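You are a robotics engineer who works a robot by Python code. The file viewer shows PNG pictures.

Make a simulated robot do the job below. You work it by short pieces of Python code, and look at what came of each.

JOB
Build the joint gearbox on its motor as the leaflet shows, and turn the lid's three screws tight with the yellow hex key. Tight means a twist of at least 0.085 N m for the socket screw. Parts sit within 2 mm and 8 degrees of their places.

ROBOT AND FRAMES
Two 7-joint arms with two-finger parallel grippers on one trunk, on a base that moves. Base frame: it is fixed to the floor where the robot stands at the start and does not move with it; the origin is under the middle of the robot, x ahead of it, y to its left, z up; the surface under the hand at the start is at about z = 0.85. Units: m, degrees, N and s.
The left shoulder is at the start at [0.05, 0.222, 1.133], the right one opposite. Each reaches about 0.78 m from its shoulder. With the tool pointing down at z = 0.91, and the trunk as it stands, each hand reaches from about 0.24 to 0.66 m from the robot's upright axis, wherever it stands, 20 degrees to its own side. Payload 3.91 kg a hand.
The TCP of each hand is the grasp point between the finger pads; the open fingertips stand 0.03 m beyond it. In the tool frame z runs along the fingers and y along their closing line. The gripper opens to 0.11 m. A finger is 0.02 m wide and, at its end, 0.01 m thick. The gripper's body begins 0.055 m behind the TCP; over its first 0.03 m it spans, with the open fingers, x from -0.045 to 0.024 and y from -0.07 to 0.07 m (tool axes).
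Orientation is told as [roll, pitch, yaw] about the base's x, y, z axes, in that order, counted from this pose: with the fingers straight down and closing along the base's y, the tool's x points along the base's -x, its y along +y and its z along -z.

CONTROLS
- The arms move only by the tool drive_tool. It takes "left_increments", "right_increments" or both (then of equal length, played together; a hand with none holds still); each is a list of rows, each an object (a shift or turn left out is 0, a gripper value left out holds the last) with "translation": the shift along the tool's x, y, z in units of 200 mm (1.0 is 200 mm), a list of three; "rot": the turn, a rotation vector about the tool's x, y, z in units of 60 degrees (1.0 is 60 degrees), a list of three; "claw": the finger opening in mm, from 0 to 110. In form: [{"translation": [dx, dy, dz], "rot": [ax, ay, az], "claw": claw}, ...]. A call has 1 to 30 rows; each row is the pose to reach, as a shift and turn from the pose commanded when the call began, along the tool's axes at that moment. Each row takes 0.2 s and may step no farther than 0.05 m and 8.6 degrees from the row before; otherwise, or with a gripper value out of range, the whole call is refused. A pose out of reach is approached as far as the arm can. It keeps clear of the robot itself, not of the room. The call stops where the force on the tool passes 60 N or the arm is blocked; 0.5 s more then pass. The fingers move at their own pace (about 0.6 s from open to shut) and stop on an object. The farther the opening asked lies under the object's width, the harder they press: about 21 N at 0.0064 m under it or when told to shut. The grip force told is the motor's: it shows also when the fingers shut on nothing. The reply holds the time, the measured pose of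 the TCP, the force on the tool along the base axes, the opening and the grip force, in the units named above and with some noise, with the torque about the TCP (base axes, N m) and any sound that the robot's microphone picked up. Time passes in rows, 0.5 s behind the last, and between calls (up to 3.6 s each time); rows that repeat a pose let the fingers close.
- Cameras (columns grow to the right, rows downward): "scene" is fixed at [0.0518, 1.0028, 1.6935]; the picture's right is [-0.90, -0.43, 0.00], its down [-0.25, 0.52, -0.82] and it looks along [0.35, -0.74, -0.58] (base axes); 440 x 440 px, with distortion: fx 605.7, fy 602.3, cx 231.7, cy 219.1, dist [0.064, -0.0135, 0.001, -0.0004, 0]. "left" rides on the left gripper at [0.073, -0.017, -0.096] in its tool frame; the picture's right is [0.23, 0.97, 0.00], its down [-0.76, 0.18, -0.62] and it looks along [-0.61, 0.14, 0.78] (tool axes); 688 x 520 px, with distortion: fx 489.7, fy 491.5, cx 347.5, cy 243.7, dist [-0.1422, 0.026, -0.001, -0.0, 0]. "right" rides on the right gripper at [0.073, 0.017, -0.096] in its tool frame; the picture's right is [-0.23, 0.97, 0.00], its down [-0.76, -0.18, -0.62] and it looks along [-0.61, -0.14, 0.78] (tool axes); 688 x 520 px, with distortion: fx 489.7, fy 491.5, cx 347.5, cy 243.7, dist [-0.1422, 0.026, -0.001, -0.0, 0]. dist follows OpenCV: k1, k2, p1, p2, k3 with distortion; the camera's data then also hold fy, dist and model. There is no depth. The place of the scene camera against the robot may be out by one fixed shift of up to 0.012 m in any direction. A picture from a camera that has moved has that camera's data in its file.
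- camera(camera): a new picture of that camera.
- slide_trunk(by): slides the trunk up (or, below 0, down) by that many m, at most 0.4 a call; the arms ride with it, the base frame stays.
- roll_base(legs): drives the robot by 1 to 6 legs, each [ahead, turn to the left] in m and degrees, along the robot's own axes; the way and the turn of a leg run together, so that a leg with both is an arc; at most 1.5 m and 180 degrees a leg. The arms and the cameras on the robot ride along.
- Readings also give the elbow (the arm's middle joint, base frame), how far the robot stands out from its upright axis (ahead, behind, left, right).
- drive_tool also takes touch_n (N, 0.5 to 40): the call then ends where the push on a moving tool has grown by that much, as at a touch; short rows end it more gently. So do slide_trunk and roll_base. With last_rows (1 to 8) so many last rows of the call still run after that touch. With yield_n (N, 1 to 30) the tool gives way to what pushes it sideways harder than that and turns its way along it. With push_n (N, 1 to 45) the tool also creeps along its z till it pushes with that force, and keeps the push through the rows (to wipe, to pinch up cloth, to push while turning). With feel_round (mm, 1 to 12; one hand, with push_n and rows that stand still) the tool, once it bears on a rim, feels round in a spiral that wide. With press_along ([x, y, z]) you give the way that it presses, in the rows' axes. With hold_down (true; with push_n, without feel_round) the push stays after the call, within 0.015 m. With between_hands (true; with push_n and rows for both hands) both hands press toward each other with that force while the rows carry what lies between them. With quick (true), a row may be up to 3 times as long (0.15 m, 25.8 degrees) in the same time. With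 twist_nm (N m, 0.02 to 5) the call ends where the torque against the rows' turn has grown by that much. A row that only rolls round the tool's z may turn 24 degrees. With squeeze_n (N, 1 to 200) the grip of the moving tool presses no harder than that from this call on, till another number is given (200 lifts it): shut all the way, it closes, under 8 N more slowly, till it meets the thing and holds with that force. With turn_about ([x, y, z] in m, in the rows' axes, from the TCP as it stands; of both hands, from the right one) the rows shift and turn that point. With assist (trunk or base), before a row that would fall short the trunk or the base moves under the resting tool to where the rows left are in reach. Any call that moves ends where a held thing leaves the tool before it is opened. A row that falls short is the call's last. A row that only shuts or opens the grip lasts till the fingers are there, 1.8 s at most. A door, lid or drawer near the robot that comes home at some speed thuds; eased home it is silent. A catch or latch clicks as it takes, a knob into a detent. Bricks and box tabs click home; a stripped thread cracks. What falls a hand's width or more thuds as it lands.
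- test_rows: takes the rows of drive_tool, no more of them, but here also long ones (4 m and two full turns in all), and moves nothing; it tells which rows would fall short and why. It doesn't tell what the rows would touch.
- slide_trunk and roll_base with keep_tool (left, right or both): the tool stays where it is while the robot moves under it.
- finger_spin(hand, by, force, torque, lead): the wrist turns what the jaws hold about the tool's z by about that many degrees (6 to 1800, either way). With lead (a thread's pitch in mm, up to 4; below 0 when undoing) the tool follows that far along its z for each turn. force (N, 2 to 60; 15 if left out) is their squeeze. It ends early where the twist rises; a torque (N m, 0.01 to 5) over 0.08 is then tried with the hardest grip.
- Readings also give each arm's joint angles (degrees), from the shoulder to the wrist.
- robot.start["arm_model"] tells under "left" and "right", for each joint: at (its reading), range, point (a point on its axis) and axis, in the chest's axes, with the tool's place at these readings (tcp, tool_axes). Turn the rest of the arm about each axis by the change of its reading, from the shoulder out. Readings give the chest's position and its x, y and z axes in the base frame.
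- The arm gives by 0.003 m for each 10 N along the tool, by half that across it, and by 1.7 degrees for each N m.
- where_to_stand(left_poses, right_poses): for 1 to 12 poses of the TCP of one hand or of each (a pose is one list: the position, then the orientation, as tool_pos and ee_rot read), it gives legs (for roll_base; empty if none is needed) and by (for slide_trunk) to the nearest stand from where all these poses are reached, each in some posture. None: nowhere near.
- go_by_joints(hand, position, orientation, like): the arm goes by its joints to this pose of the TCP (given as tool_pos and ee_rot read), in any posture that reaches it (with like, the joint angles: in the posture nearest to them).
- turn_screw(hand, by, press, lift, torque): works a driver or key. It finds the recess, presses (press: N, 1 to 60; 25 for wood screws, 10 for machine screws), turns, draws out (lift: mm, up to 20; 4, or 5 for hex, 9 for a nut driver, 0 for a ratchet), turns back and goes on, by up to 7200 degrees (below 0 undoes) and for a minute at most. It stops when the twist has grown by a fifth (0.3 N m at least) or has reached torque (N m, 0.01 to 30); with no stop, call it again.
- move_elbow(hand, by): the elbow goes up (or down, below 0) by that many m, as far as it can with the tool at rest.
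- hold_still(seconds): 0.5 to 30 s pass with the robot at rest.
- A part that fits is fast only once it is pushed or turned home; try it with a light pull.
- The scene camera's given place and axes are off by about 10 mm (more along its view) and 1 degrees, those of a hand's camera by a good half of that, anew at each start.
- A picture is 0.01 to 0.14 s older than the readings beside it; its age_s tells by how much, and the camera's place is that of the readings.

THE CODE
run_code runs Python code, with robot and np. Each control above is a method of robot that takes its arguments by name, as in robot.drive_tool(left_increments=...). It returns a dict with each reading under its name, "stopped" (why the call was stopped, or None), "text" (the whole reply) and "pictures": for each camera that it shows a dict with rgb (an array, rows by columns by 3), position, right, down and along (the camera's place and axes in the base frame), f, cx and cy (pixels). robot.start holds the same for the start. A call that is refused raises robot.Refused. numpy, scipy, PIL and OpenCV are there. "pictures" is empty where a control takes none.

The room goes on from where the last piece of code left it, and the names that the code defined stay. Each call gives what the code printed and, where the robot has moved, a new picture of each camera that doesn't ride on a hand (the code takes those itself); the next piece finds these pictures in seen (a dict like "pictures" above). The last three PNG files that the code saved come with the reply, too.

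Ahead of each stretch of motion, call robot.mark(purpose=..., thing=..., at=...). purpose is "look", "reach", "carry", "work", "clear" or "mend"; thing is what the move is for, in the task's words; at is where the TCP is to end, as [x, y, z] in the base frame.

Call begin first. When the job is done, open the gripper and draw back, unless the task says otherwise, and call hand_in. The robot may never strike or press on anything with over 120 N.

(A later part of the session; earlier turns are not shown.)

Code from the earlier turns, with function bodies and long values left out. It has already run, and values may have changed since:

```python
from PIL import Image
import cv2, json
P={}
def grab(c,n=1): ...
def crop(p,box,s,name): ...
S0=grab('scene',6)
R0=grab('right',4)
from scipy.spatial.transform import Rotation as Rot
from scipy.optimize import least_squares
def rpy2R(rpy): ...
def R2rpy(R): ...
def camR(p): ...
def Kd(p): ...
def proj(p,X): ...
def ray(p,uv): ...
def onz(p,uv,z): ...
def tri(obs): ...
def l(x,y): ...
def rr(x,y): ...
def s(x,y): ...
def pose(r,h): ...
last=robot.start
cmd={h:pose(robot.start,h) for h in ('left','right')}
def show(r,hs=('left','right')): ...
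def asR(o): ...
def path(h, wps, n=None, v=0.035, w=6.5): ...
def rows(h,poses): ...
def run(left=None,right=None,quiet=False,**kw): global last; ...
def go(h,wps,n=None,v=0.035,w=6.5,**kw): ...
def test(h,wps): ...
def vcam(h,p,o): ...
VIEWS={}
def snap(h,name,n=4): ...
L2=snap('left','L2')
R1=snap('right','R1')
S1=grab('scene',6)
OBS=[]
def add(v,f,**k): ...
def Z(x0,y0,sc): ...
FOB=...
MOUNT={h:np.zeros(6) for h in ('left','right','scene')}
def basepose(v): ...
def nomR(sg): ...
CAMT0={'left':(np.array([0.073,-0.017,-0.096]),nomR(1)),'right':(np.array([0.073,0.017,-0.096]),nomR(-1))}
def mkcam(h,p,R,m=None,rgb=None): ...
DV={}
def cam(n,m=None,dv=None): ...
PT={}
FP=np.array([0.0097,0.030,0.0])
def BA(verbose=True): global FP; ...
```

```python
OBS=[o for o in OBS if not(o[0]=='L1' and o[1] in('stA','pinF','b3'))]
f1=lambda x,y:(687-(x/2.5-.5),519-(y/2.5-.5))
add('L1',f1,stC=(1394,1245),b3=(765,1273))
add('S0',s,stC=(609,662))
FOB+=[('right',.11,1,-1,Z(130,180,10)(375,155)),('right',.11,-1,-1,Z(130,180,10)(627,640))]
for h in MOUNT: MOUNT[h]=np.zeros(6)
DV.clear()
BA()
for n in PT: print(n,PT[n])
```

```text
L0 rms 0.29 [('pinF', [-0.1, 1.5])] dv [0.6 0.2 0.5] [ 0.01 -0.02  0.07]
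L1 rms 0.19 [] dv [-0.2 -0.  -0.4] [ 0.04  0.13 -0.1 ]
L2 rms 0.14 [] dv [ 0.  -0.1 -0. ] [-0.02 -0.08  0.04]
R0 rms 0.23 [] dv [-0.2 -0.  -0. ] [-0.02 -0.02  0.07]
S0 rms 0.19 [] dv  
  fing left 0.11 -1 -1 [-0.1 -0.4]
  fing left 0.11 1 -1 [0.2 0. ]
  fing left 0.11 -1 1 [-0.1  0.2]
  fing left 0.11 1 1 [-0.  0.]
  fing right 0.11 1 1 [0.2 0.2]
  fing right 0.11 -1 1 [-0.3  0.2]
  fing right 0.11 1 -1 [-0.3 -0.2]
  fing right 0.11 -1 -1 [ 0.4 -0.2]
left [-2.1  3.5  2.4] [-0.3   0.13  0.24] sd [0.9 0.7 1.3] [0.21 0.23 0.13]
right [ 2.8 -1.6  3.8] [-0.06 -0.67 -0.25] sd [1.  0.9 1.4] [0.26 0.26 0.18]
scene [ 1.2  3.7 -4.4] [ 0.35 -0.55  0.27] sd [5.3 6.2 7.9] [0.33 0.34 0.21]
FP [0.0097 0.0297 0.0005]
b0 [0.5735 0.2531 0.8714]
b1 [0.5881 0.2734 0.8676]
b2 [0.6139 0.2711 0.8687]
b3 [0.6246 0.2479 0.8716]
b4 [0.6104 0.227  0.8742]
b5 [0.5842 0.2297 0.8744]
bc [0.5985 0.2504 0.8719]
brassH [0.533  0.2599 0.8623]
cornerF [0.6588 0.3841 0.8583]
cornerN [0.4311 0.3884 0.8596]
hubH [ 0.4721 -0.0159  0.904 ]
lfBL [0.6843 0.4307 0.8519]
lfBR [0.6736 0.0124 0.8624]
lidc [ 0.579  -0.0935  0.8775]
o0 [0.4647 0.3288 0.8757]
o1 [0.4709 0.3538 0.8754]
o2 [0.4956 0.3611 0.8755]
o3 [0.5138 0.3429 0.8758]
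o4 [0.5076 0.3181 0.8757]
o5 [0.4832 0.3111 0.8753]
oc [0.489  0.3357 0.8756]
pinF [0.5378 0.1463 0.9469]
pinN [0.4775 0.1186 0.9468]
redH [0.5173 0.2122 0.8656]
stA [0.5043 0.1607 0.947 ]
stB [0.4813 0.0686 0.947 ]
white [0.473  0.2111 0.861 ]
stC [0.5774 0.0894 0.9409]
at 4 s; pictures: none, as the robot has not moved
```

```python
from scipy.ndimage import map_coordinates, gaussian_filter
from PIL import ImageDraw
def ortho(c,ctr,half,sc=40,R=np.eye(3),gain=1.0,gamma=1.0):
    # top view: up = +x, left = +y ; sc px per mm
    n=int(2*half*1e3*sc); g=(np.arange(n)+.5-n/2)/sc/1e3
    V,U=np.meshgrid(g,g,indexing='ij')
    X=np.array(ctr)+np.stack([-V.ravel(),-U.ravel(),0*U.ravel()],1)@R.T
    uv=proj(c,X).astype(np.float32).reshape(n,n,2)
    im=cv2.remap(c['rgb'],uv[...,0],uv[...,1],cv2.INTER_CUBIC)
    im=(np.clip((im/255.*gain),0,1)**gamma*255).astype(np.uint8)
    I=Image.fromarray(im); 
    I.to=lambda X:(n/2-(R.T@(np.array(X)-ctr))[1]*1e3*sc,n/2-(R.T@(np.array(X)-ctr))[0]*1e3*sc)
    I.fr=lambda u,v:np.array(ctr)+R@np.array([-(v-n/2),-(u-n/2),0])/sc/1e3
    return I
def circ(c0,r,a0=0,a1=360,n=72,R=np.eye(3)):
    a=np.radians(np.linspace(a0,a1,n)); return np.array(c0)+(r*np.c_[np.cos(a),np.sin(a),0*a])@R.T
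def samp(img,uv):
    return np.stack([map_coordinates(img[...,k].astype(float),[uv[...,1],uv[...,0]],order=3,mode='nearest') for k in range(3)],-1)
def edges(c,X,rng=2.5,wt=None,thr=3):
    # subpixel edge points across the projected curve X
    uv=proj(c,X); t=np.gradient(uv,axis=0); nr=np.c_[t[:,1],-t[:,0]]; nr/=np.linalg.norm(nr,axis=1,keepdims=True)
    d=np.arange(-rng-.5,rng+.51,0.1); S=samp(c['rgb'],uv[:,None]+d[None,:,None]*nr[:,None])
    G=(S[:,10:]-S[:,:-10]); dd=d[5:-5]
    g=np.linalg.norm(G,axis=2) if wt is None else np.abs(G@np.array(wt,float))
    i=g.argmax(1); ok=(i>0)&(i<len(dd)-1)&(g.max(1)>thr)&(uv[:,0]>2)&(uv[:,0]<685)&(uv[:,1]>2)&(uv[:,1]<517)
    return (uv+dd[i,None]*nr)[ok]
def onplane(c,uv,p0,nrm):
    v=ray(c,uv); t=((np.array(p0)-c['position'])@nrm)/(v@nrm); return c['position']+v*t[:,None]
def fitc(c,c0,r,arcs=((0,360),),fixr=False,rng=2.5,wt=None,it=3,R=np.eye(3),ret=False):
    c0=np.array(c0,float)
    for k in range(it):
        E=np.vstack([edges(c,circ(c0,r,a,b,max(5,int(abs(b-a)/4)),R),rng if k==0 else min(rng,1.5),wt) for a,b in arcs])
        X=((onplane(c,E,c0,R[:,2])-c0)@R)[:,:2]*1e3
        so=least_squares(lambda x:np.linalg.norm(X-x[:2],axis=1)-(r*1e3 if fixr else x[2]),[0,0,r*1e3],loss='soft_l1',f_scale=0.08)
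        c0=c0+R@np.r_[so.x[:2],0]/1e3; r=r if fixr else so.x[2]/1e3
    if ret: return c0,r,np.sqrt(np.mean(so.fun**2)),E
    return c0,r,round(float(np.sqrt(np.mean(so.fun**2))),3),len(E)
def overlay(c,curves,box,sc,name,pts=(),gain=1.0,gamma=1.0):
    im=(np.clip(c['rgb']/255.*gain,0,1)**gamma*255).astype(np.uint8)
    I=Image.fromarray(im).crop(box); I=I.resize((int(I.width*sc),int(I.height*sc)),Image.BICUBIC); D=ImageDraw.Draw(I)
    for k,X in enumerate(curves):
        for u in (proj(c,X)+.5-box[:2])*sc: D.ellipse([u[0]-1.2,u[1]-1.2,u[0]+1.2,u[1]+1.2],fill=['cyan','magenta','lime','red','yellow','white'][k%6])
    for u in pts:
        u=(np.array(u)+.5-box[:2])*sc; D.ellipse([u[0]-1.5,u[1]-1.5,u[0]+1.5,u[1]+1.5],fill='red')
    I.save(name)
c=cam('L2')
X=onz(c,Z(262,76,11)(1248,540),0.866); print(X)
print('brass far arc',fitc(c,X,0.0075,[(-80,80)]))
print('brass near arc',fitc(c,X-[0,0,.006],0.0075,[(110,250)]))
I=ortho(c,[0.52,0.235,0.866],0.04,16); I.save('a.png')
print('white',fitc(c,PT['white'],0.0175,[(-120,120)]))
print('orange hole',fitc(c,PT['oc'],0.0135),[fitc(c,PT['o%d'%i],0.0055)[:3] for i in range(6)])
test('left',[((0.527,0.259,0.93),(0,0,-12)),((0.527,0.259,0.891),(0,0,-12))])
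```

```text
[0.5278 0.2598 0.866 ]
brass far arc (array([0.5243, 0.2601, 0.866 ]), np.float64(0.010113105909811394), 0.439, 23)
brass near arc (array([0.5334, 0.2592, 0.86  ]), np.float64(0.01176519224381097), 0.32, 26)
white (array([0.473 , 0.2109, 0.861 ]), np.float64(0.018651937132220436), 0.331, 12)
orange hole (array([0.489 , 0.3345, 0.8756]), np.float64(0.014152861255069813), 0.344, 44) [(array([0.465 , 0.329 , 0.8757]), np.float64(0.006087255371405852), 0.172), (array([0.4712, 0.3541, 0.8754]), np.float64(0.006122432585198522), 0.211), (array([0.4959, 0.3606, 0.8755]), np.float64(0.0059697516360908065), 0.204), (array([0.5141, 0.343 , 0.8758]), np.float64(0.006115253212119144), 0.195), (array([0.5078, 0.3183, 0.8757]), np.float64(0.0058973551012412), 0.269), (array([0.4835, 0.3113, 0.8753]), np.float64(0.006039901480208466), 0.174)]
left hand would fall short: row 5, 6 (row 5: joint 1, 2 at its end (1 is at the shoulder); short by 0.01 m and 0.0 degrees; another posture of the arm reaches the last pose; with assist the robot looks for a place from which the rows are in reach)
at 4 s; pictures: scene, a.png
```

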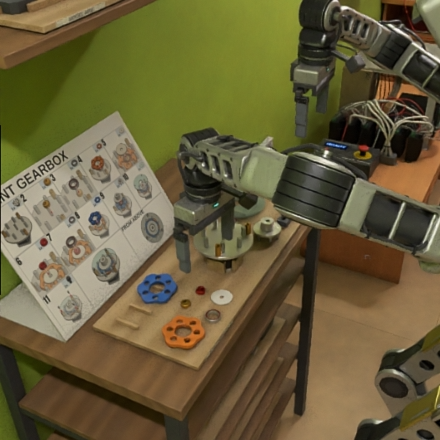

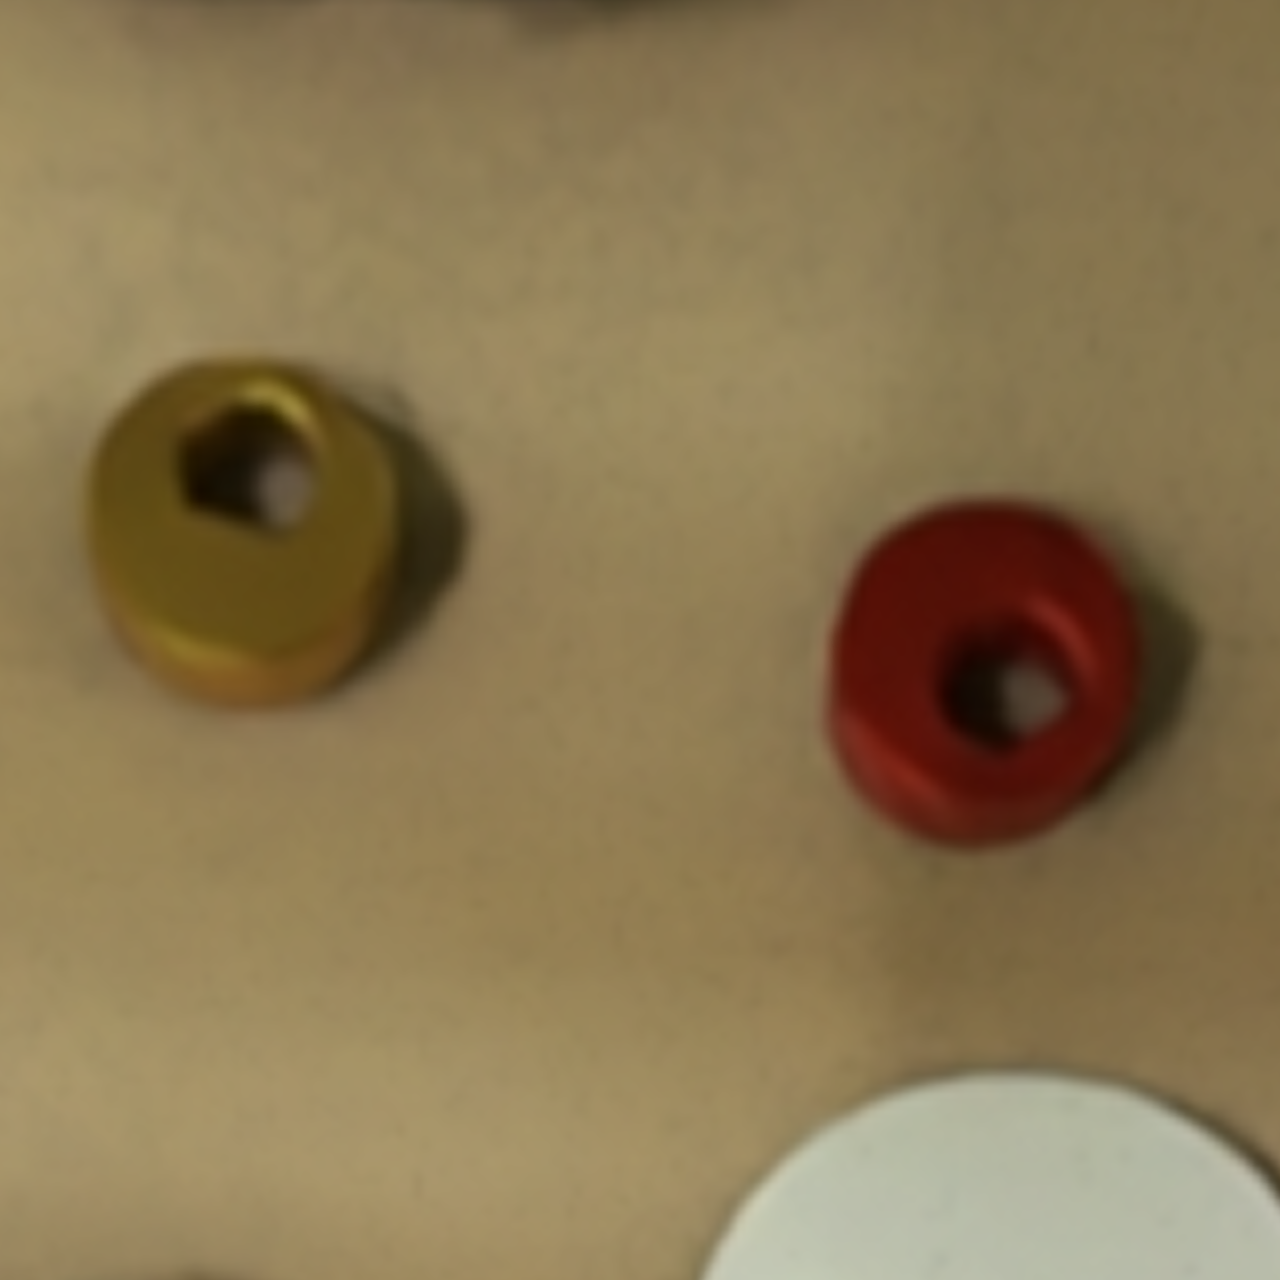

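```python
AM=robot.start['arm_model']
def fk(h,q,chest=(0,0,1.133),full=False):
    m=AM[h]; R=np.eye(3); t=np.zeros(3); pts=[]
    for a,p0,q0,qi in zip(m['axis'],m['point'],m['at'],q):
        a=np.array(a)/np.linalg.norm(a); p0=np.array(p0); pts.append(R@p0+t+chest)
        Ri=Rot.from_rotvec(a*np.radians(qi-q0)).as_matrix(); t=t+R@(p0-Ri@p0); R=R@Ri
    o=(R@np.array(m['tcp'])+t+chest,R@np.array(m['tool_axes']).T)
    return (o+(pts,)) if full else o
def ik(h,p,o,q0,chest=(0,0,1.133),wm=0.0):
    R=asR(o); rg=np.array(AM[h]['range']); mid=rg.mean(1); hw=(rg[:,1]-rg[:,0])/2
    def f(q):
        a,B=fk(h,q,chest); return np.r_[(a-p)*1e3,np.degrees(Rot.from_matrix(B@R.T).as_rotvec())*3,(q-q0)*0.003,wm*((q-mid)/hw)**4]
    so=least_squares(f,np.clip(q0,rg[:,0]+.1,rg[:,1]-.1),bounds=(rg[:,0],rg[:,1]))
    return so.x,np.linalg.norm(so.fun[:6]),np.minimum(so.x-rg[:,0],rg[:,1]-so.x).min()
print(fk('left',last['left_joint angles'])[0],last['left_tool_pos'])
for dz in (0,-0.06,-0.12):
    ch=np.array([0,0,1.133+dz])
    for h,ps in (('left',[(0.528,0.26,0.89),(0.6,0.25,0.89),(0.515,0.105,0.95),(0.515,0.105,1.05),(0.47,0.21,0.89)]),('right',[(0.57,-0.03,0.89),(0.515,0.105,0.97),(0.515,0.105,1.08),(0.45,-0.14,0.91),(0.62,0.04,0.97)])):
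        for p in ps:
            q,e,mg=ik(h,np.array(p),(0,0,0),np.array(last[h+'_joint angles']),ch,0.3)
            print(dz,h,p,q.round(0),round(e,1),round(mg),fk(h,q,ch,True)[2][3].round(2))
```

```text
[0.4848 0.241  1.0213] [0.4856, 0.2408, 1.021]
0 left (0.528, 0.26, 0.89) [-66. 147.  38.  81. 120. -57.  30.] 7.9 0 [0.29 0.37 1.22]
0 left (0.6, 0.25, 0.89) [-66. 147.  39.  76. 121. -50.  26.] 53.7 0 [0.29 0.37 1.22]
0 left (0.515, 0.105, 0.95) [-66. 147.  59.  95. 108. -61.  54.] 48.5 0 [0.29 0.37 1.23]
0 left (0.515, 0.105, 1.05) [-66. 147.  75.  89. 109. -80.  53.] 38.8 0 [0.29 0.37 1.23]
0 left (0.47, 0.21, 0.89) [-66. 145.  44.  95. 110. -59.  47.] 0.0 0 [0.29 0.38 1.22]
0 right (0.57, -0.03, 0.89) [  86.    2.  -93.   45.  -91.   84. -137.] 0.0 25 [ 0.35 -0.21  1.11]
0 right (0.515, 0.105, 0.97) [  94.  -17.  -92.   36.  -85.   91. -127.] 0.0 6 [ 0.33 -0.11  1.15]
0 right (0.515, 0.105, 1.08) [ 106.  -23.  -90.   22.  -78.  101. -133.] 1.8 0 [ 0.31 -0.09  1.21]
0 right (0.45, -0.14, 0.91) [  89.   37.  -95.   99.  -92.   85. -118.] 0.0 30 [ 0.3  -0.39  1.13]
0 right (0.62, 0.04, 0.97) [  94.  -21. -105.    8.  -73.   84. -151.] 27.5 2 [ 0.32 -0.1   1.15]
-0.06 left (0.528, 0.26, 0.89) [-64. 145.  47.  78. 118. -70.  30.] 0.0 2 [0.28 0.38 1.17]
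-0.06 left (0.6, 0.25, 0.89) [-66. 147.  48.  71. 119. -63.  25.] 37.8 0 [0.29 0.37 1.17]
-0.06 left (0.515, 0.105, 0.95) [-66. 147.  69.  91. 109. -73.  53.] 40.2 0 [0.29 0.37 1.17]
-0.06 left (0.515, 0.105, 1.05) [-66. 147.  85.  85. 109. -89.  53.] 42.8 0 [0.29 0.37 1.18]
-0.06 left (0.47, 0.21, 0.89) [-60. 143.  48.  96. 113. -67.  46.] 0.0 4 [0.27 0.39 1.19]
-0.06 right (0.57, -0.03, 0.89) [  92.    2.  -93.   46.  -86.   89. -136.] 0.0 25 [ 0.35 -0.21  1.08]
-0.06 right (0.515, 0.105, 0.97) [ 101.  -20.  -92.   31.  -80.   96. -129.] 0.0 3 [ 0.32 -0.1   1.13]
-0.06 right (0.515, 0.105, 1.08) [ 113.  -23.  -90.   20.  -74.  104. -135.] 12.4 0 [ 0.29 -0.09  1.18]
-0.06 right (0.45, -0.14, 0.91) [  97.   37.  -94.   99.  -84.   89. -118.] 0.0 26 [ 0.3  -0.39  1.1 ]
-0.06 right (0.62, 0.04, 0.97) [ 100.  -21. -101.    8.  -75.   89. -151.] 31.2 2 [ 0.32 -0.1   1.11]
-0.12 left (0.528, 0.26, 0.89) [-59. 144.  51.  77. 119. -78.  29.] 0.0 3 [0.27 0.38 1.13]
-0.12 left (0.6, 0.25, 0.89) [-66. 147.  58.  65. 116. -75.  25.] 29.9 0 [0.29 0.37 1.11]
-0.12 left (0.515, 0.105, 0.95) [-66. 147.  78.  88. 109. -83.  53.] 39.4 0 [0.29 0.37 1.12]
-0.12 left (0.515, 0.105, 1.05) [-63. 147.  90.  82. 110. -94.  52.] 53.5 0 [0.28 0.37 1.13]
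-0.12 left (0.47, 0.21, 0.89) [-54. 142.  52.  95. 117. -75.  44.] 0.0 5 [0.26 0.39 1.15]
-0.12 right (0.57, -0.03, 0.89) [  99.    1.  -94.   44.  -82.   94. -138.] 0.0 21 [ 0.34 -0.21  1.06]
-0.12 right (0.515, 0.105, 0.97) [ 108.  -23.  -90.   22.  -77.  102. -134.] 3.3 0 [ 0.3  -0.09  1.09]
-0.12 right (0.515, 0.105, 1.08) [ 120.  -23.  -90.   17.  -70.  106. -137.] 27.0 0 [ 0.28 -0.09  1.14]
-0.12 right (0.45, -0.14, 0.91) [ 106.   36.  -94.   97.  -77.   93. -119.] 0.0 22 [ 0.29 -0.38  1.08]
-0.12 right (0.62, 0.04, 0.97) [ 106.  -20. -105.    8.  -68.   93. -152.] 38.8 3 [ 0.31 -0.1   1.08]
at 4 s; pictures: none, as the robot has not moved
```

```python
cS=cam('S0'); cS['rgb']=S1['rgb']
I=Image.fromarray(S1['rgb']).resize((1320,1320),Image.BICUBIC); D=ImageDraw.Draw(I)
for z,col in ((0,'cyan'),(0.3,'red')):
  for x in np.arange(0.1,0.45,0.1):
    for y in np.arange(-0.4,0.41,0.2):
        u=(proj(cS,[x,y,z])[0]+.5)*3; D.ellipse([u[0]-3,u[1]-3,u[0]+3,u[1]+3],fill=col); D.text((u[0]+4,u[1]),f"{x:.1f},{y:.1f}",fill=col)
I.crop((600,600,1320,1320)).resize((1200,1200)).save('a.png')
print('leg foot',onz(cS,s(900,1243),0.0),'table edge',onz(cS,s(985,590),0.852),onz(cS,s(545,1235),0.852))
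LP=[[0.528,0.26,0.89,0,0,0],[0.6,0.25,0.89,0,0,0],[0.521,0.106,0.95,0,0,0],[0.521,0.106,1.05,0,0,0],[0.465,0.267,0.89,0,0,0],[0.489,0.336,0.89,0,0,0]]
RP=[[0.575,-0.027,0.89,0,0,0],[0.579,-0.094,0.9,0,0,0],[0.45,-0.14,0.91,0,0,0],[0.62,0.04,0.97,0,0,0],[0.62,0.04,1.05,0,0,0],[0.577,0.089,1.05,0,0,0],[0.504,0.161,1.05,0,0,0]]
print(robot.where_to_stand(left_poses=LP,right_poses=RP)['text'])
print(robot.where_to_stand(left_poses=LP+RP[3:])['text'])
rng=np.random.default_rng(0)
rg=np.array(AM['left']['range'])
for i in range(14):
    q,e,mg=ik('left',np.array((0.528,0.26,0.95)),(0,0,-12),rng.uniform(rg[:,0],rg[:,1]),np.array([0.0,0,1.133]),0.5)
    if e<1: print(q.round(0),round(mg),fk('left',q,(0,0,1.133),True)[2][3].round(2))
```

```text
leg foot [ 0.4221 -0.2207  0.    ] table edge [ 0.402  -0.2435  0.852 ] [0.4129 0.4768 0.852 ]
legs: [[0.0, 45.0], [0.1061, 0.0], [0.0, -45.0]]
by: 0.0
legs: [[0.0, -45.0], [0.1061, 0.0], [0.0, 30.0]]
by: 0.0
[ 120.  -22.  140.   78. -129.  -63.  -46.] 1 [0.3  0.12 1.26]
[ 118.  -23.  138.   78. -126.  -65.  -48.] 0 [0.3  0.12 1.25]
[  83.   42.  -77.   78.  -97.   97. -157.] 15 [0.28 0.41 1.11]
[  93.   43.  -93.   78.  -88.   89. -157.] 15 [0.28 0.41 1.14]
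[  98.   42. -101.   78.  -83.   86. -157.] 15 [0.28 0.41 1.16]
[ 87.  43. -84.  78.  87. -94.  23.] 21 [0.28 0.41 1.12]
[ 87.  43. -84.  78.  87. -93.  23.] 22 [0.28 0.41 1.12]
[ 88.  43. -85.  78.  88. -93.  23.] 22 [0.28 0.41 1.13]
[  98.   42. -101.   78.  -83.   85. -157.] 15 [0.28 0.41 1.16]
[ 86.  43. -82.  78.  86. -94.  23.] 21 [0.28 0.41 1.12]
at 4 s; pictures: scene, a.png
```

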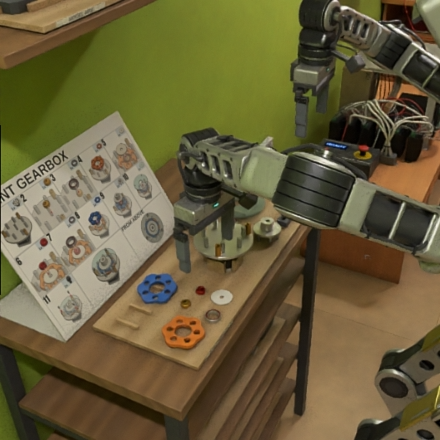

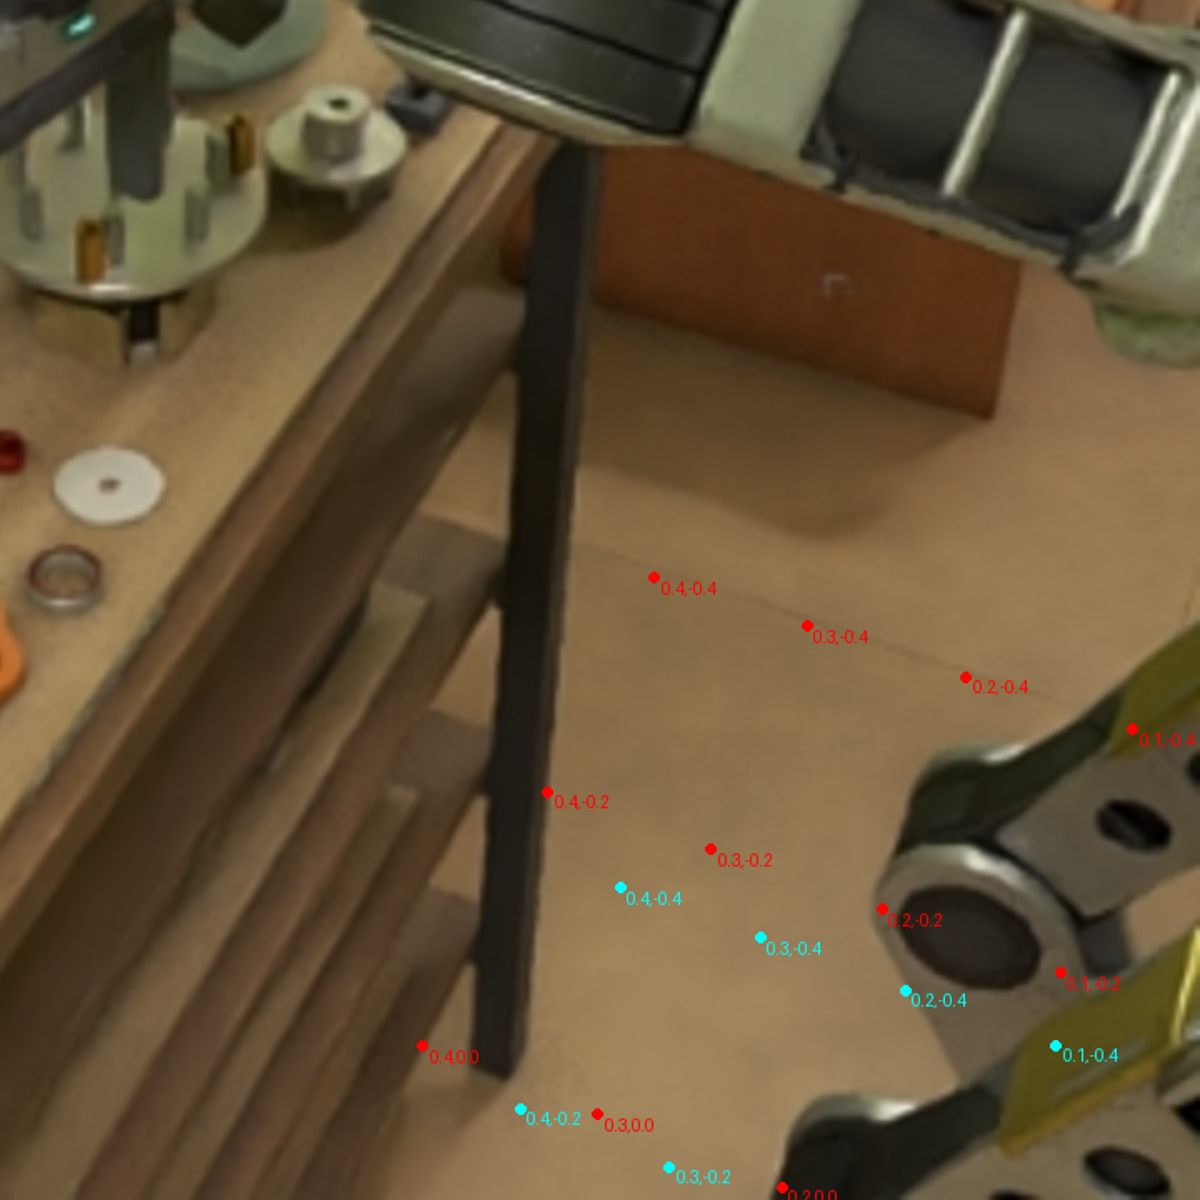

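```python
qL=np.array([87,43,-84,78,87,-94,23.]); qR=np.array([90,10,-90,60,-88,90,-130.])
for dx in (0.06,0.08):
    ch=np.array([dx,0,1.133])
    for h,ps,q0 in (('left',[(0.528,0.26,0.89),(0.6,0.25,0.89),(0.521,0.106,0.95),(0.521,0.106,1.05),(0.465,0.267,0.89),(0.62,0.04,0.97),(0.62,0.04,1.04),(0.577,0.089,1.05),(0.481,0.069,1.05),(0.45,-0.08,0.91)],qL),('right',[(0.575,-0.027,0.89),(0.521,0.106,0.97),(0.521,0.106,1.05),(0.45,-0.14,0.91),(0.62,0.04,0.97),(0.577,0.089,0.99),(0.504,0.161,0.99)],qR)):
        for p in ps:
            q,e,mg=ik(h,np.array(p),(0,0,0),q0,ch,0.3)
            print(dx,h,p,q.round(0),round(e,1),round(mg))
ch=np.array([0.08,0,1.133])
qa,e,_=ik('left',cmd['left'][0],cmd['left'][1],np.array(last['left_joint angles']),ch); print(qa,e)
qb,e,_=ik('left',np.array([0.515,0.255,0.98]),(0,0,-12),qL,ch,0.3); print(qb,e)
for t in np.linspace(0,1,11):
    p,R,pts=fk('left',qa+(qb-qa)*t,ch,True); print(round(t,1),p.round(3),R2rpy(R).round(0),pts[3].round(2))
```

```text
0.06 left (0.528, 0.26, 0.89) [ 83.  52. -91.  96.  85. -84.  44.] 0.0 31
0.06 left (0.6, 0.25, 0.89) [ 84.  39. -90.  73.  87. -85.  34.] 0.0 30
0.06 left (0.521, 0.106, 0.95) [ 94.  30. -94.  94.  93. -88.  64.] 0.0 27
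0.06 left (0.521, 0.106, 1.05) [108.  29. -95.  91. 106. -94.  61.] 0.0 21
0.06 left (0.465, 0.267, 0.89) [ 82.  62. -90. 112.  84. -84.  50.] 0.0 31
0.06 left (0.62, 0.04, 0.97) [ 94.   6. -92.  53.  94. -91.  47.] 0.0 24
0.06 left (0.62, 0.04, 1.04) [102.   5. -93.  49. 100. -97.  44.] 0.0 18
0.06 left (0.577, 0.089, 1.05) [106.  20. -95.  72. 104. -95.  52.] 0.0 20
0.06 left (0.481, 0.069, 1.05) [109.  26. -94.  98. 108. -92.  71.] 0.0 23
0.06 left (0.45, -0.08, 0.91) [ 88.   1. -94.  86.  88. -86.  86.] 0.0 24
0.06 right (0.575, -0.027, 0.89) [  87.   11.  -97.   68.  -90.   82. -122.] 0.0 33
0.06 right (0.521, 0.106, 0.97) [  97.   -9.  -95.   60.  -81.   88. -111.] 0.0 14
0.06 right (0.521, 0.106, 1.05) [ 107.  -10.  -94.   56.  -72.   94. -114.] 0.0 13
0.06 right (0.45, -0.14, 0.91) [  91.   42.  -98.  114.  -92.   83. -108.] 0.0 30
0.06 right (0.62, 0.04, 0.97) [  94.  -12.  -93.   32.  -85.   91. -137.] 0.0 11
0.06 right (0.577, 0.089, 0.99) [  97.  -14.  -94.   41.  -81.   92. -126.] 0.0 9
0.06 right (0.504, 0.161, 0.99) [  98.  -21.  -93.   48.  -80.   91. -112.] 0.0 2
0.08 left (0.528, 0.26, 0.89) [ 83.  55. -91. 101.  85. -84.  46.] 0.0 31
0.08 left (0.6, 0.25, 0.89) [ 84.  43. -90.  80.  86. -85.  38.] 0.0 30
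0.08 left (0.521, 0.106, 0.95) [ 94.  32. -94. 100.  93. -88.  67.] 0.0 27
0.08 left (0.521, 0.106, 1.05) [109.  31. -95.  96. 107. -93.  65.] 0.0 22
0.08 left (0.465, 0.267, 0.89) [ 81.  64. -90. 117.  83. -84.  52.] 0.0 27
0.08 left (0.62, 0.04, 0.97) [ 94.  10. -92.  62.  95. -91.  52.] 0.0 24
0.08 left (0.62, 0.04, 1.04) [103.   8. -93.  58. 102. -96.  50.] 0.0 19
0.08 left (0.577, 0.089, 1.05) [107.  22. -95.  79. 105. -95.  56.] 0.0 20
0.08 left (0.481, 0.069, 1.05) [110.  27. -94. 103. 108. -92.  75.] 0.0 23
0.08 left (0.45, -0.08, 0.91) [ 88.   1. -94.  90.  88. -86.  90.] 0.0 24
0.08 right (0.575, -0.027, 0.89) [  88.   13.  -97.   75.  -90.   82. -118.] 0.0 33
0.08 right (0.521, 0.106, 0.97) [  97.   -7.  -95.   67.  -81.   88. -106.] 0.0 16
0.08 right (0.521, 0.106, 1.05) [ 108.   -8.  -94.   62.  -71.   92. -109.] 0.0 15
0.08 right (0.45, -0.14, 0.91) [  91.   43.  -98.  119.  -93.   83. -104.] 0.0 25
0.08 right (0.62, 0.04, 0.97) [  95.   -6.  -94.   45.  -83.   90. -129.] 0.0 17
0.08 right (0.577, 0.089, 0.99) [  98.  -10.  -94.   51.  -80.   91. -120.] 0.0 13
0.08 right (0.504, 0.161, 0.99) [  99.  -18.  -93.   55.  -79.   90. -107.] 0.0 5
[-40.1444 133.7584  41.4139 111.26   118.151  -72.4238  34.2138] 0.00014194441803294848
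[ 97.8784  56.2183 -93.0272 105.0561  95.1429 -92.262   36.8239] 0.00020447096577558423
0.0 [0.485 0.24  1.02 ] [ -0.   0. -12.] [0.28 0.43 1.29]
0.1 [0.482 0.319 1.041] [ 2. -4. -0.] [0.23 0.46 1.29]
0.2 [0.466 0.38  1.046] [-1. -5. 10.] [0.18 0.48 1.27]
0.3 [0.447 0.416 1.034] [-5. -5. 17.] [0.15 0.5  1.24]
0.4 [0.437 0.427 1.009] [-10.  -3.  21.] [0.13 0.51 1.2 ]
0.5 [0.439 0.415 0.983] [-15.  -1.  20.] [0.14 0.52 1.16]
0.6 [0.45  0.385 0.962] [-18.   1.  17.] [0.16 0.52 1.12]
0.7 [0.467 0.346 0.952] [-19.   2.  10.] [0.2  0.51 1.1 ]
0.8 [0.485 0.306 0.952] [-16.   2.   2.] [0.24 0.5  1.1 ]
0.9 [0.5   0.274 0.962] [-10.   1.  -5.] [0.28 0.48 1.12]
1.0 [0.515 0.255 0.98 ] [ -0.  -0. -12.] [0.31 0.46 1.16]
at 4 s; pictures: none, as the robot has not moved
```

```python
robot.mark(purpose='reach',thing='brass cam',at=[0.485,0.24,1.02])
r=robot.roll_base(legs=[[0.08,0]],keep_tool='left'); last=r
print(r['text'])
```

```text
time_s: 6.3
left_tool_pos: [0.4829, 0.2412, 1.0213]
left_ee_rot: [-0.1, 0.0, -12.0]
left_force: [1.0, 0.3, -0.5]
left_torque: [0.01, 0.02, -0.02]
left_width: 0.1099
left_grasp_force: 0.0
left_joint angles: [-39.6, 133.9, 40.8, 111.2, 118.6, -72.2, 33.8]
left_elbow: [0.2752, 0.4282, 1.2908]
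right_tool_pos: [0.4764, -0.0588, 1.1692]
right_ee_rot: [0.1, 0.0, 0.0]
right_force: [0.0, 1.2, 0.0]
right_torque: [0.01, 0.0, -0.02]
right_width: 0.11
right_grasp_force: 0.0
right_joint angles: [108.6, 19.9, -70.5, 88.8, -71.1, 115.2, -103.7]
right_elbow: [0.3954, -0.3043, 1.232]
trunk travel left (down, up): [-0.375, 0.107]
robot x, y, heading: [0.0785, 0.0012, 0.1]
stands out: [0.453, 0.293, 0.502, 0.374]
chest position: [0.0785, -0.0002, 1.1329]
chest axes: [[1.0, 0.0014, -0.0001], [-0.0014, 1.0, 0.0], [0.0001, 0.0, 1.0]]
at 6 s; pictures: scene
```

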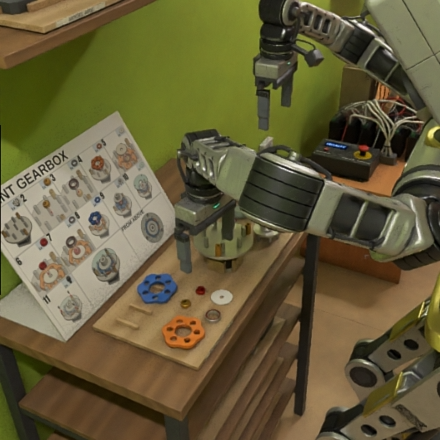

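```python
cmd['left']=pose(last,'left'); cmd['right']=pose(last,'right')
R2=snap('right','R2',6)
crop(R2,(200,0,688,330),3,'a.png')
crop(R2,(560,0,688,110),10,'b.png')
crop(R0,(570,100,640,170),12,'c.png')
```

```text
R2 cam in tool(read) [ 0.0709  0.0175 -0.0956] (cmd) [ 0.0709  0.0175 -0.0956]
at 6 s; pictures: a.png, b.png, c.png
```

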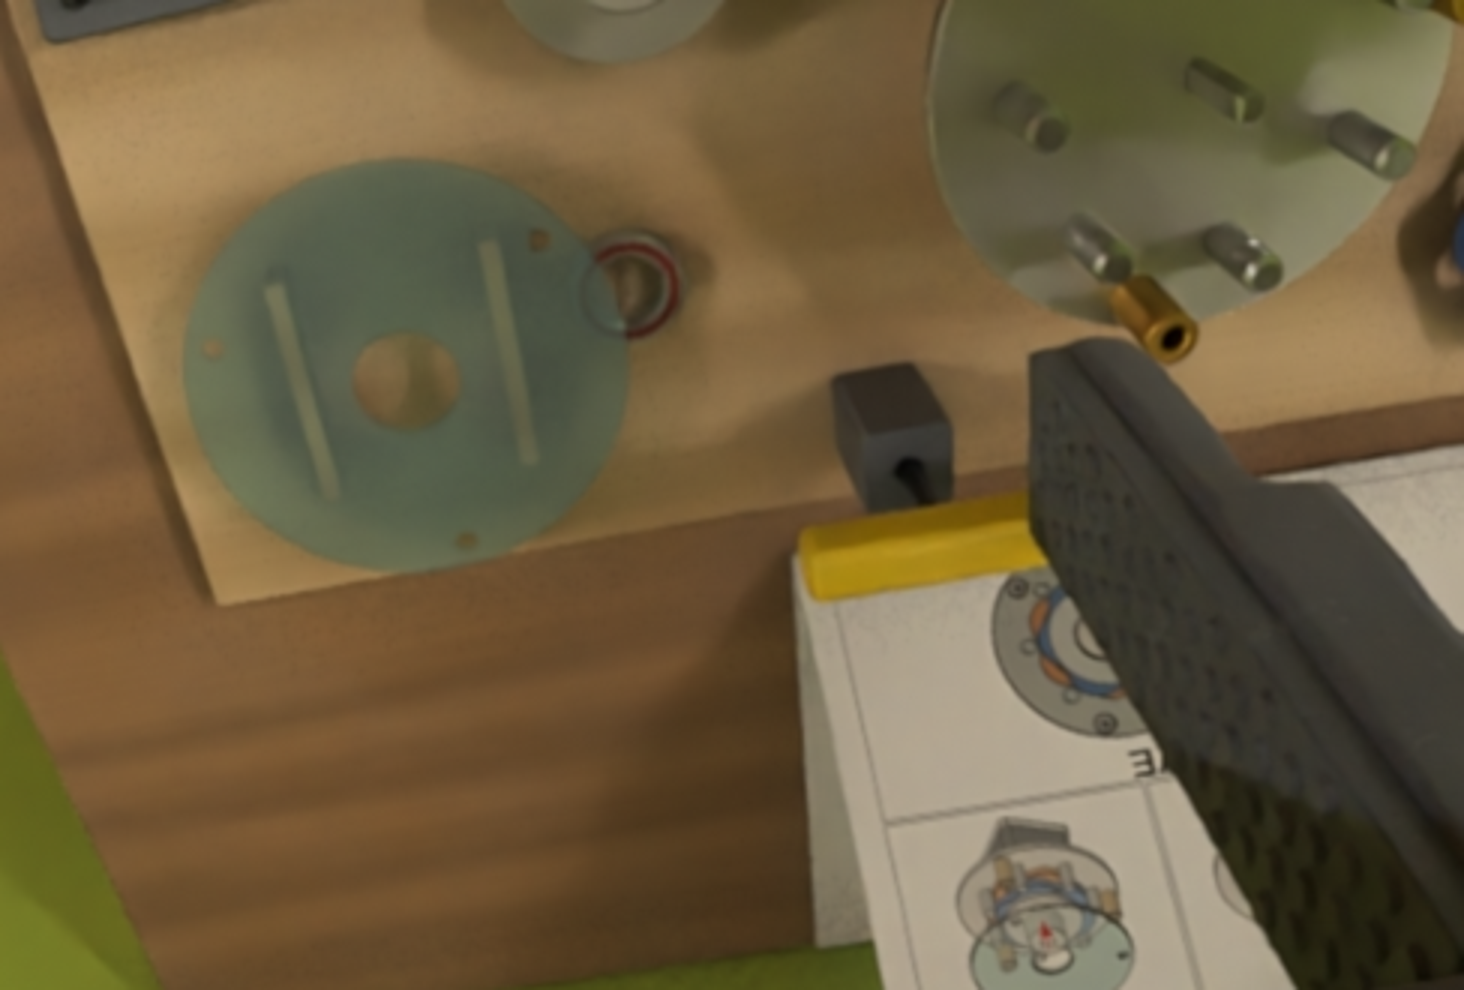

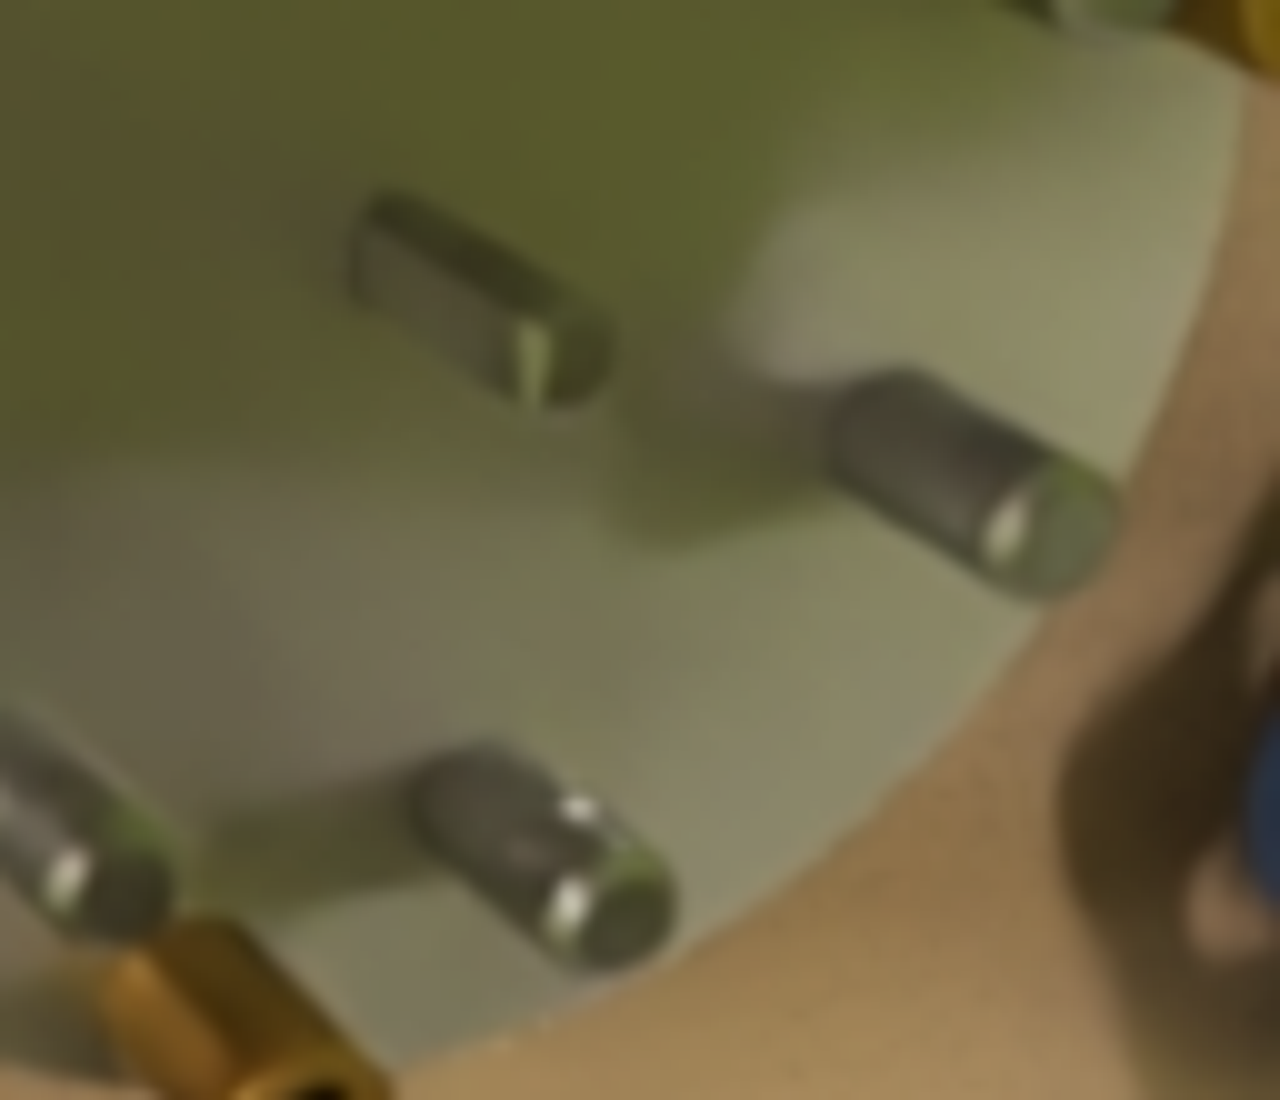

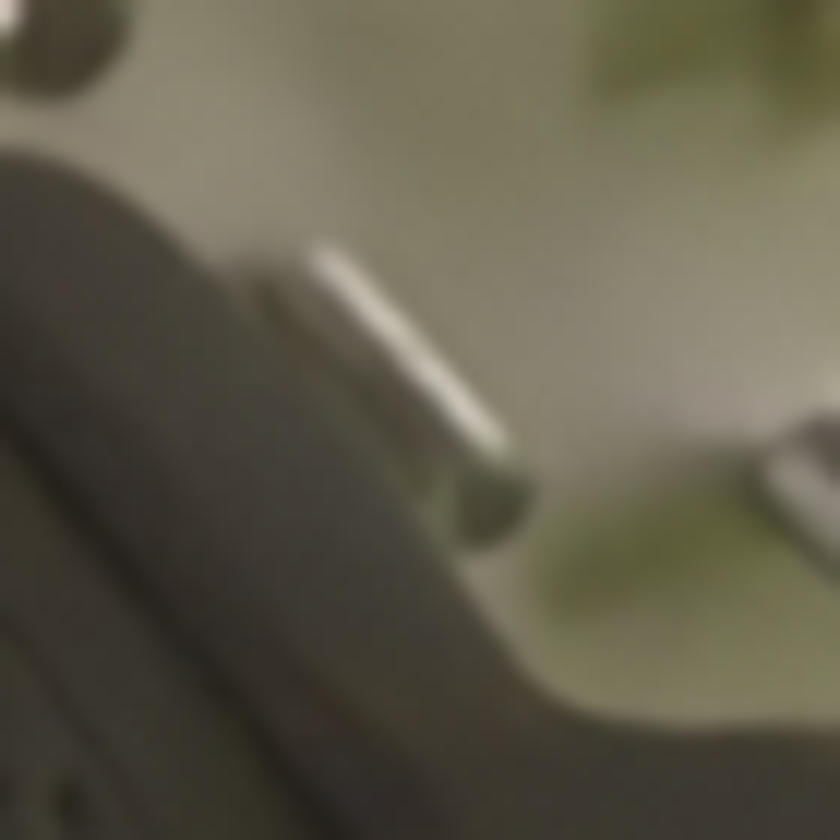

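```python
ch=np.array([0.0785,0,1.133])
qb,e,_=ik('left',np.array([0.528,0.262,0.99]),(0,0,-109),np.array([95,55,-88,100,92,-92,-60.]),ch,0.0); print(qb,e)
qa=np.array(last['left_joint angles'])
for t in np.linspace(0,1,9):
    p,R,pts=fk('left',qa+(qb-qa)*t,ch,True); print(round(t,1),p.round(3),R2rpy(R).round(0),'lowest tip',min((p+R@[0,y,0.03])[2] for y in(-.065,.065)).round(3))
robot.mark(purpose='reach',thing='brass cam',at=[0.528,0.262,0.99])
r=robot.go_by_joints(hand='left',position=[0.528,0.262,0.99],orientation=[0,0,-109],like=[float(x) for x in qb]); last=r; print(r['text'])
cmd['left']=(np.array([0.528,0.262,0.99]),rpy2R([0,0,-109]))
L3=snap('left','L3'); crop(L3,(0,0,688,380),2.5,'a.png')
```

```text
[ 95.4417  55.0017 -88.3155 100.825   94.2344 -95.4352 -62.9297] 1.6587705292869882e-05
0.0 [0.483 0.241 1.021] [ -0.   0. -12.] lowest tip 0.991
0.1 [0.479 0.338 1.047] [  2.  -4. -10.] lowest tip 1.015
0.2 [0.457 0.405 1.046] [ -0.  -6. -11.] lowest tip 1.016
0.4 [0.44  0.433 1.021] [ -5.  -9. -17.] lowest tip 0.986
0.5 [0.441 0.425 0.988] [ -9. -12. -28.] lowest tip 0.949
0.6 [0.458 0.388 0.963] [-10. -15. -44.] lowest tip 0.923
0.8 [0.483 0.339 0.955] [ -7. -16. -65.] lowest tip 0.919
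0.9 [0.507 0.292 0.965] [ -2. -12. -88.] lowest tip 0.933
1.0 [0.528 0.262 0.99 ] [   0.    0. -109.] lowest tip 0.96
time_s: 11.4
left_tool_pos: [0.528, 0.2616, 0.9904]
left_ee_rot: [0.2, 0.0, -109.1]
left_force: [0.2, 0.2, -0.2]
left_torque: [0.03, -0.01, 0.01]
left_width: 0.1099
left_grasp_force: 0.1
left_joint angles: [98.4, 54.9, -91.8, 100.7, 95.6, -93.9, -63.3]
left_elbow: [0.3116, 0.4555, 1.1575]
right_tool_pos: [0.4763, -0.0589, 1.1695]
right_ee_rot: [0.1, 0.0, 0.0]
right_force: [0.5, 0.8, -0.7]
right_torque: [-0.03, 0.03, 0.03]
right_width: 0.11
right_grasp_force: 0.0
right_joint angles: [108.9, 19.8, -70.5, 88.5, -71.0, 115.3, -103.9]
right_elbow: [0.3996, -0.305, 1.2314]
trunk travel left (down, up): [-0.375, 0.107]
robot x, y, heading: [0.0786, 0.0012, 0.1]
stands out: [0.52, 0.293, 0.517, 0.373]
chest position: [0.078, 0.0008, 1.1327]
chest axes: [[1.0, 0.0014, 0.0002], [-0.0014, 1.0, 0.0], [-0.0002, 0.0, 1.0]]
L3 cam in tool(read) [ 0.0735 -0.0161 -0.0947] (cmd) [ 0.0731 -0.0162 -0.095 ]
at 11 s; pictures: scene, a.png
```

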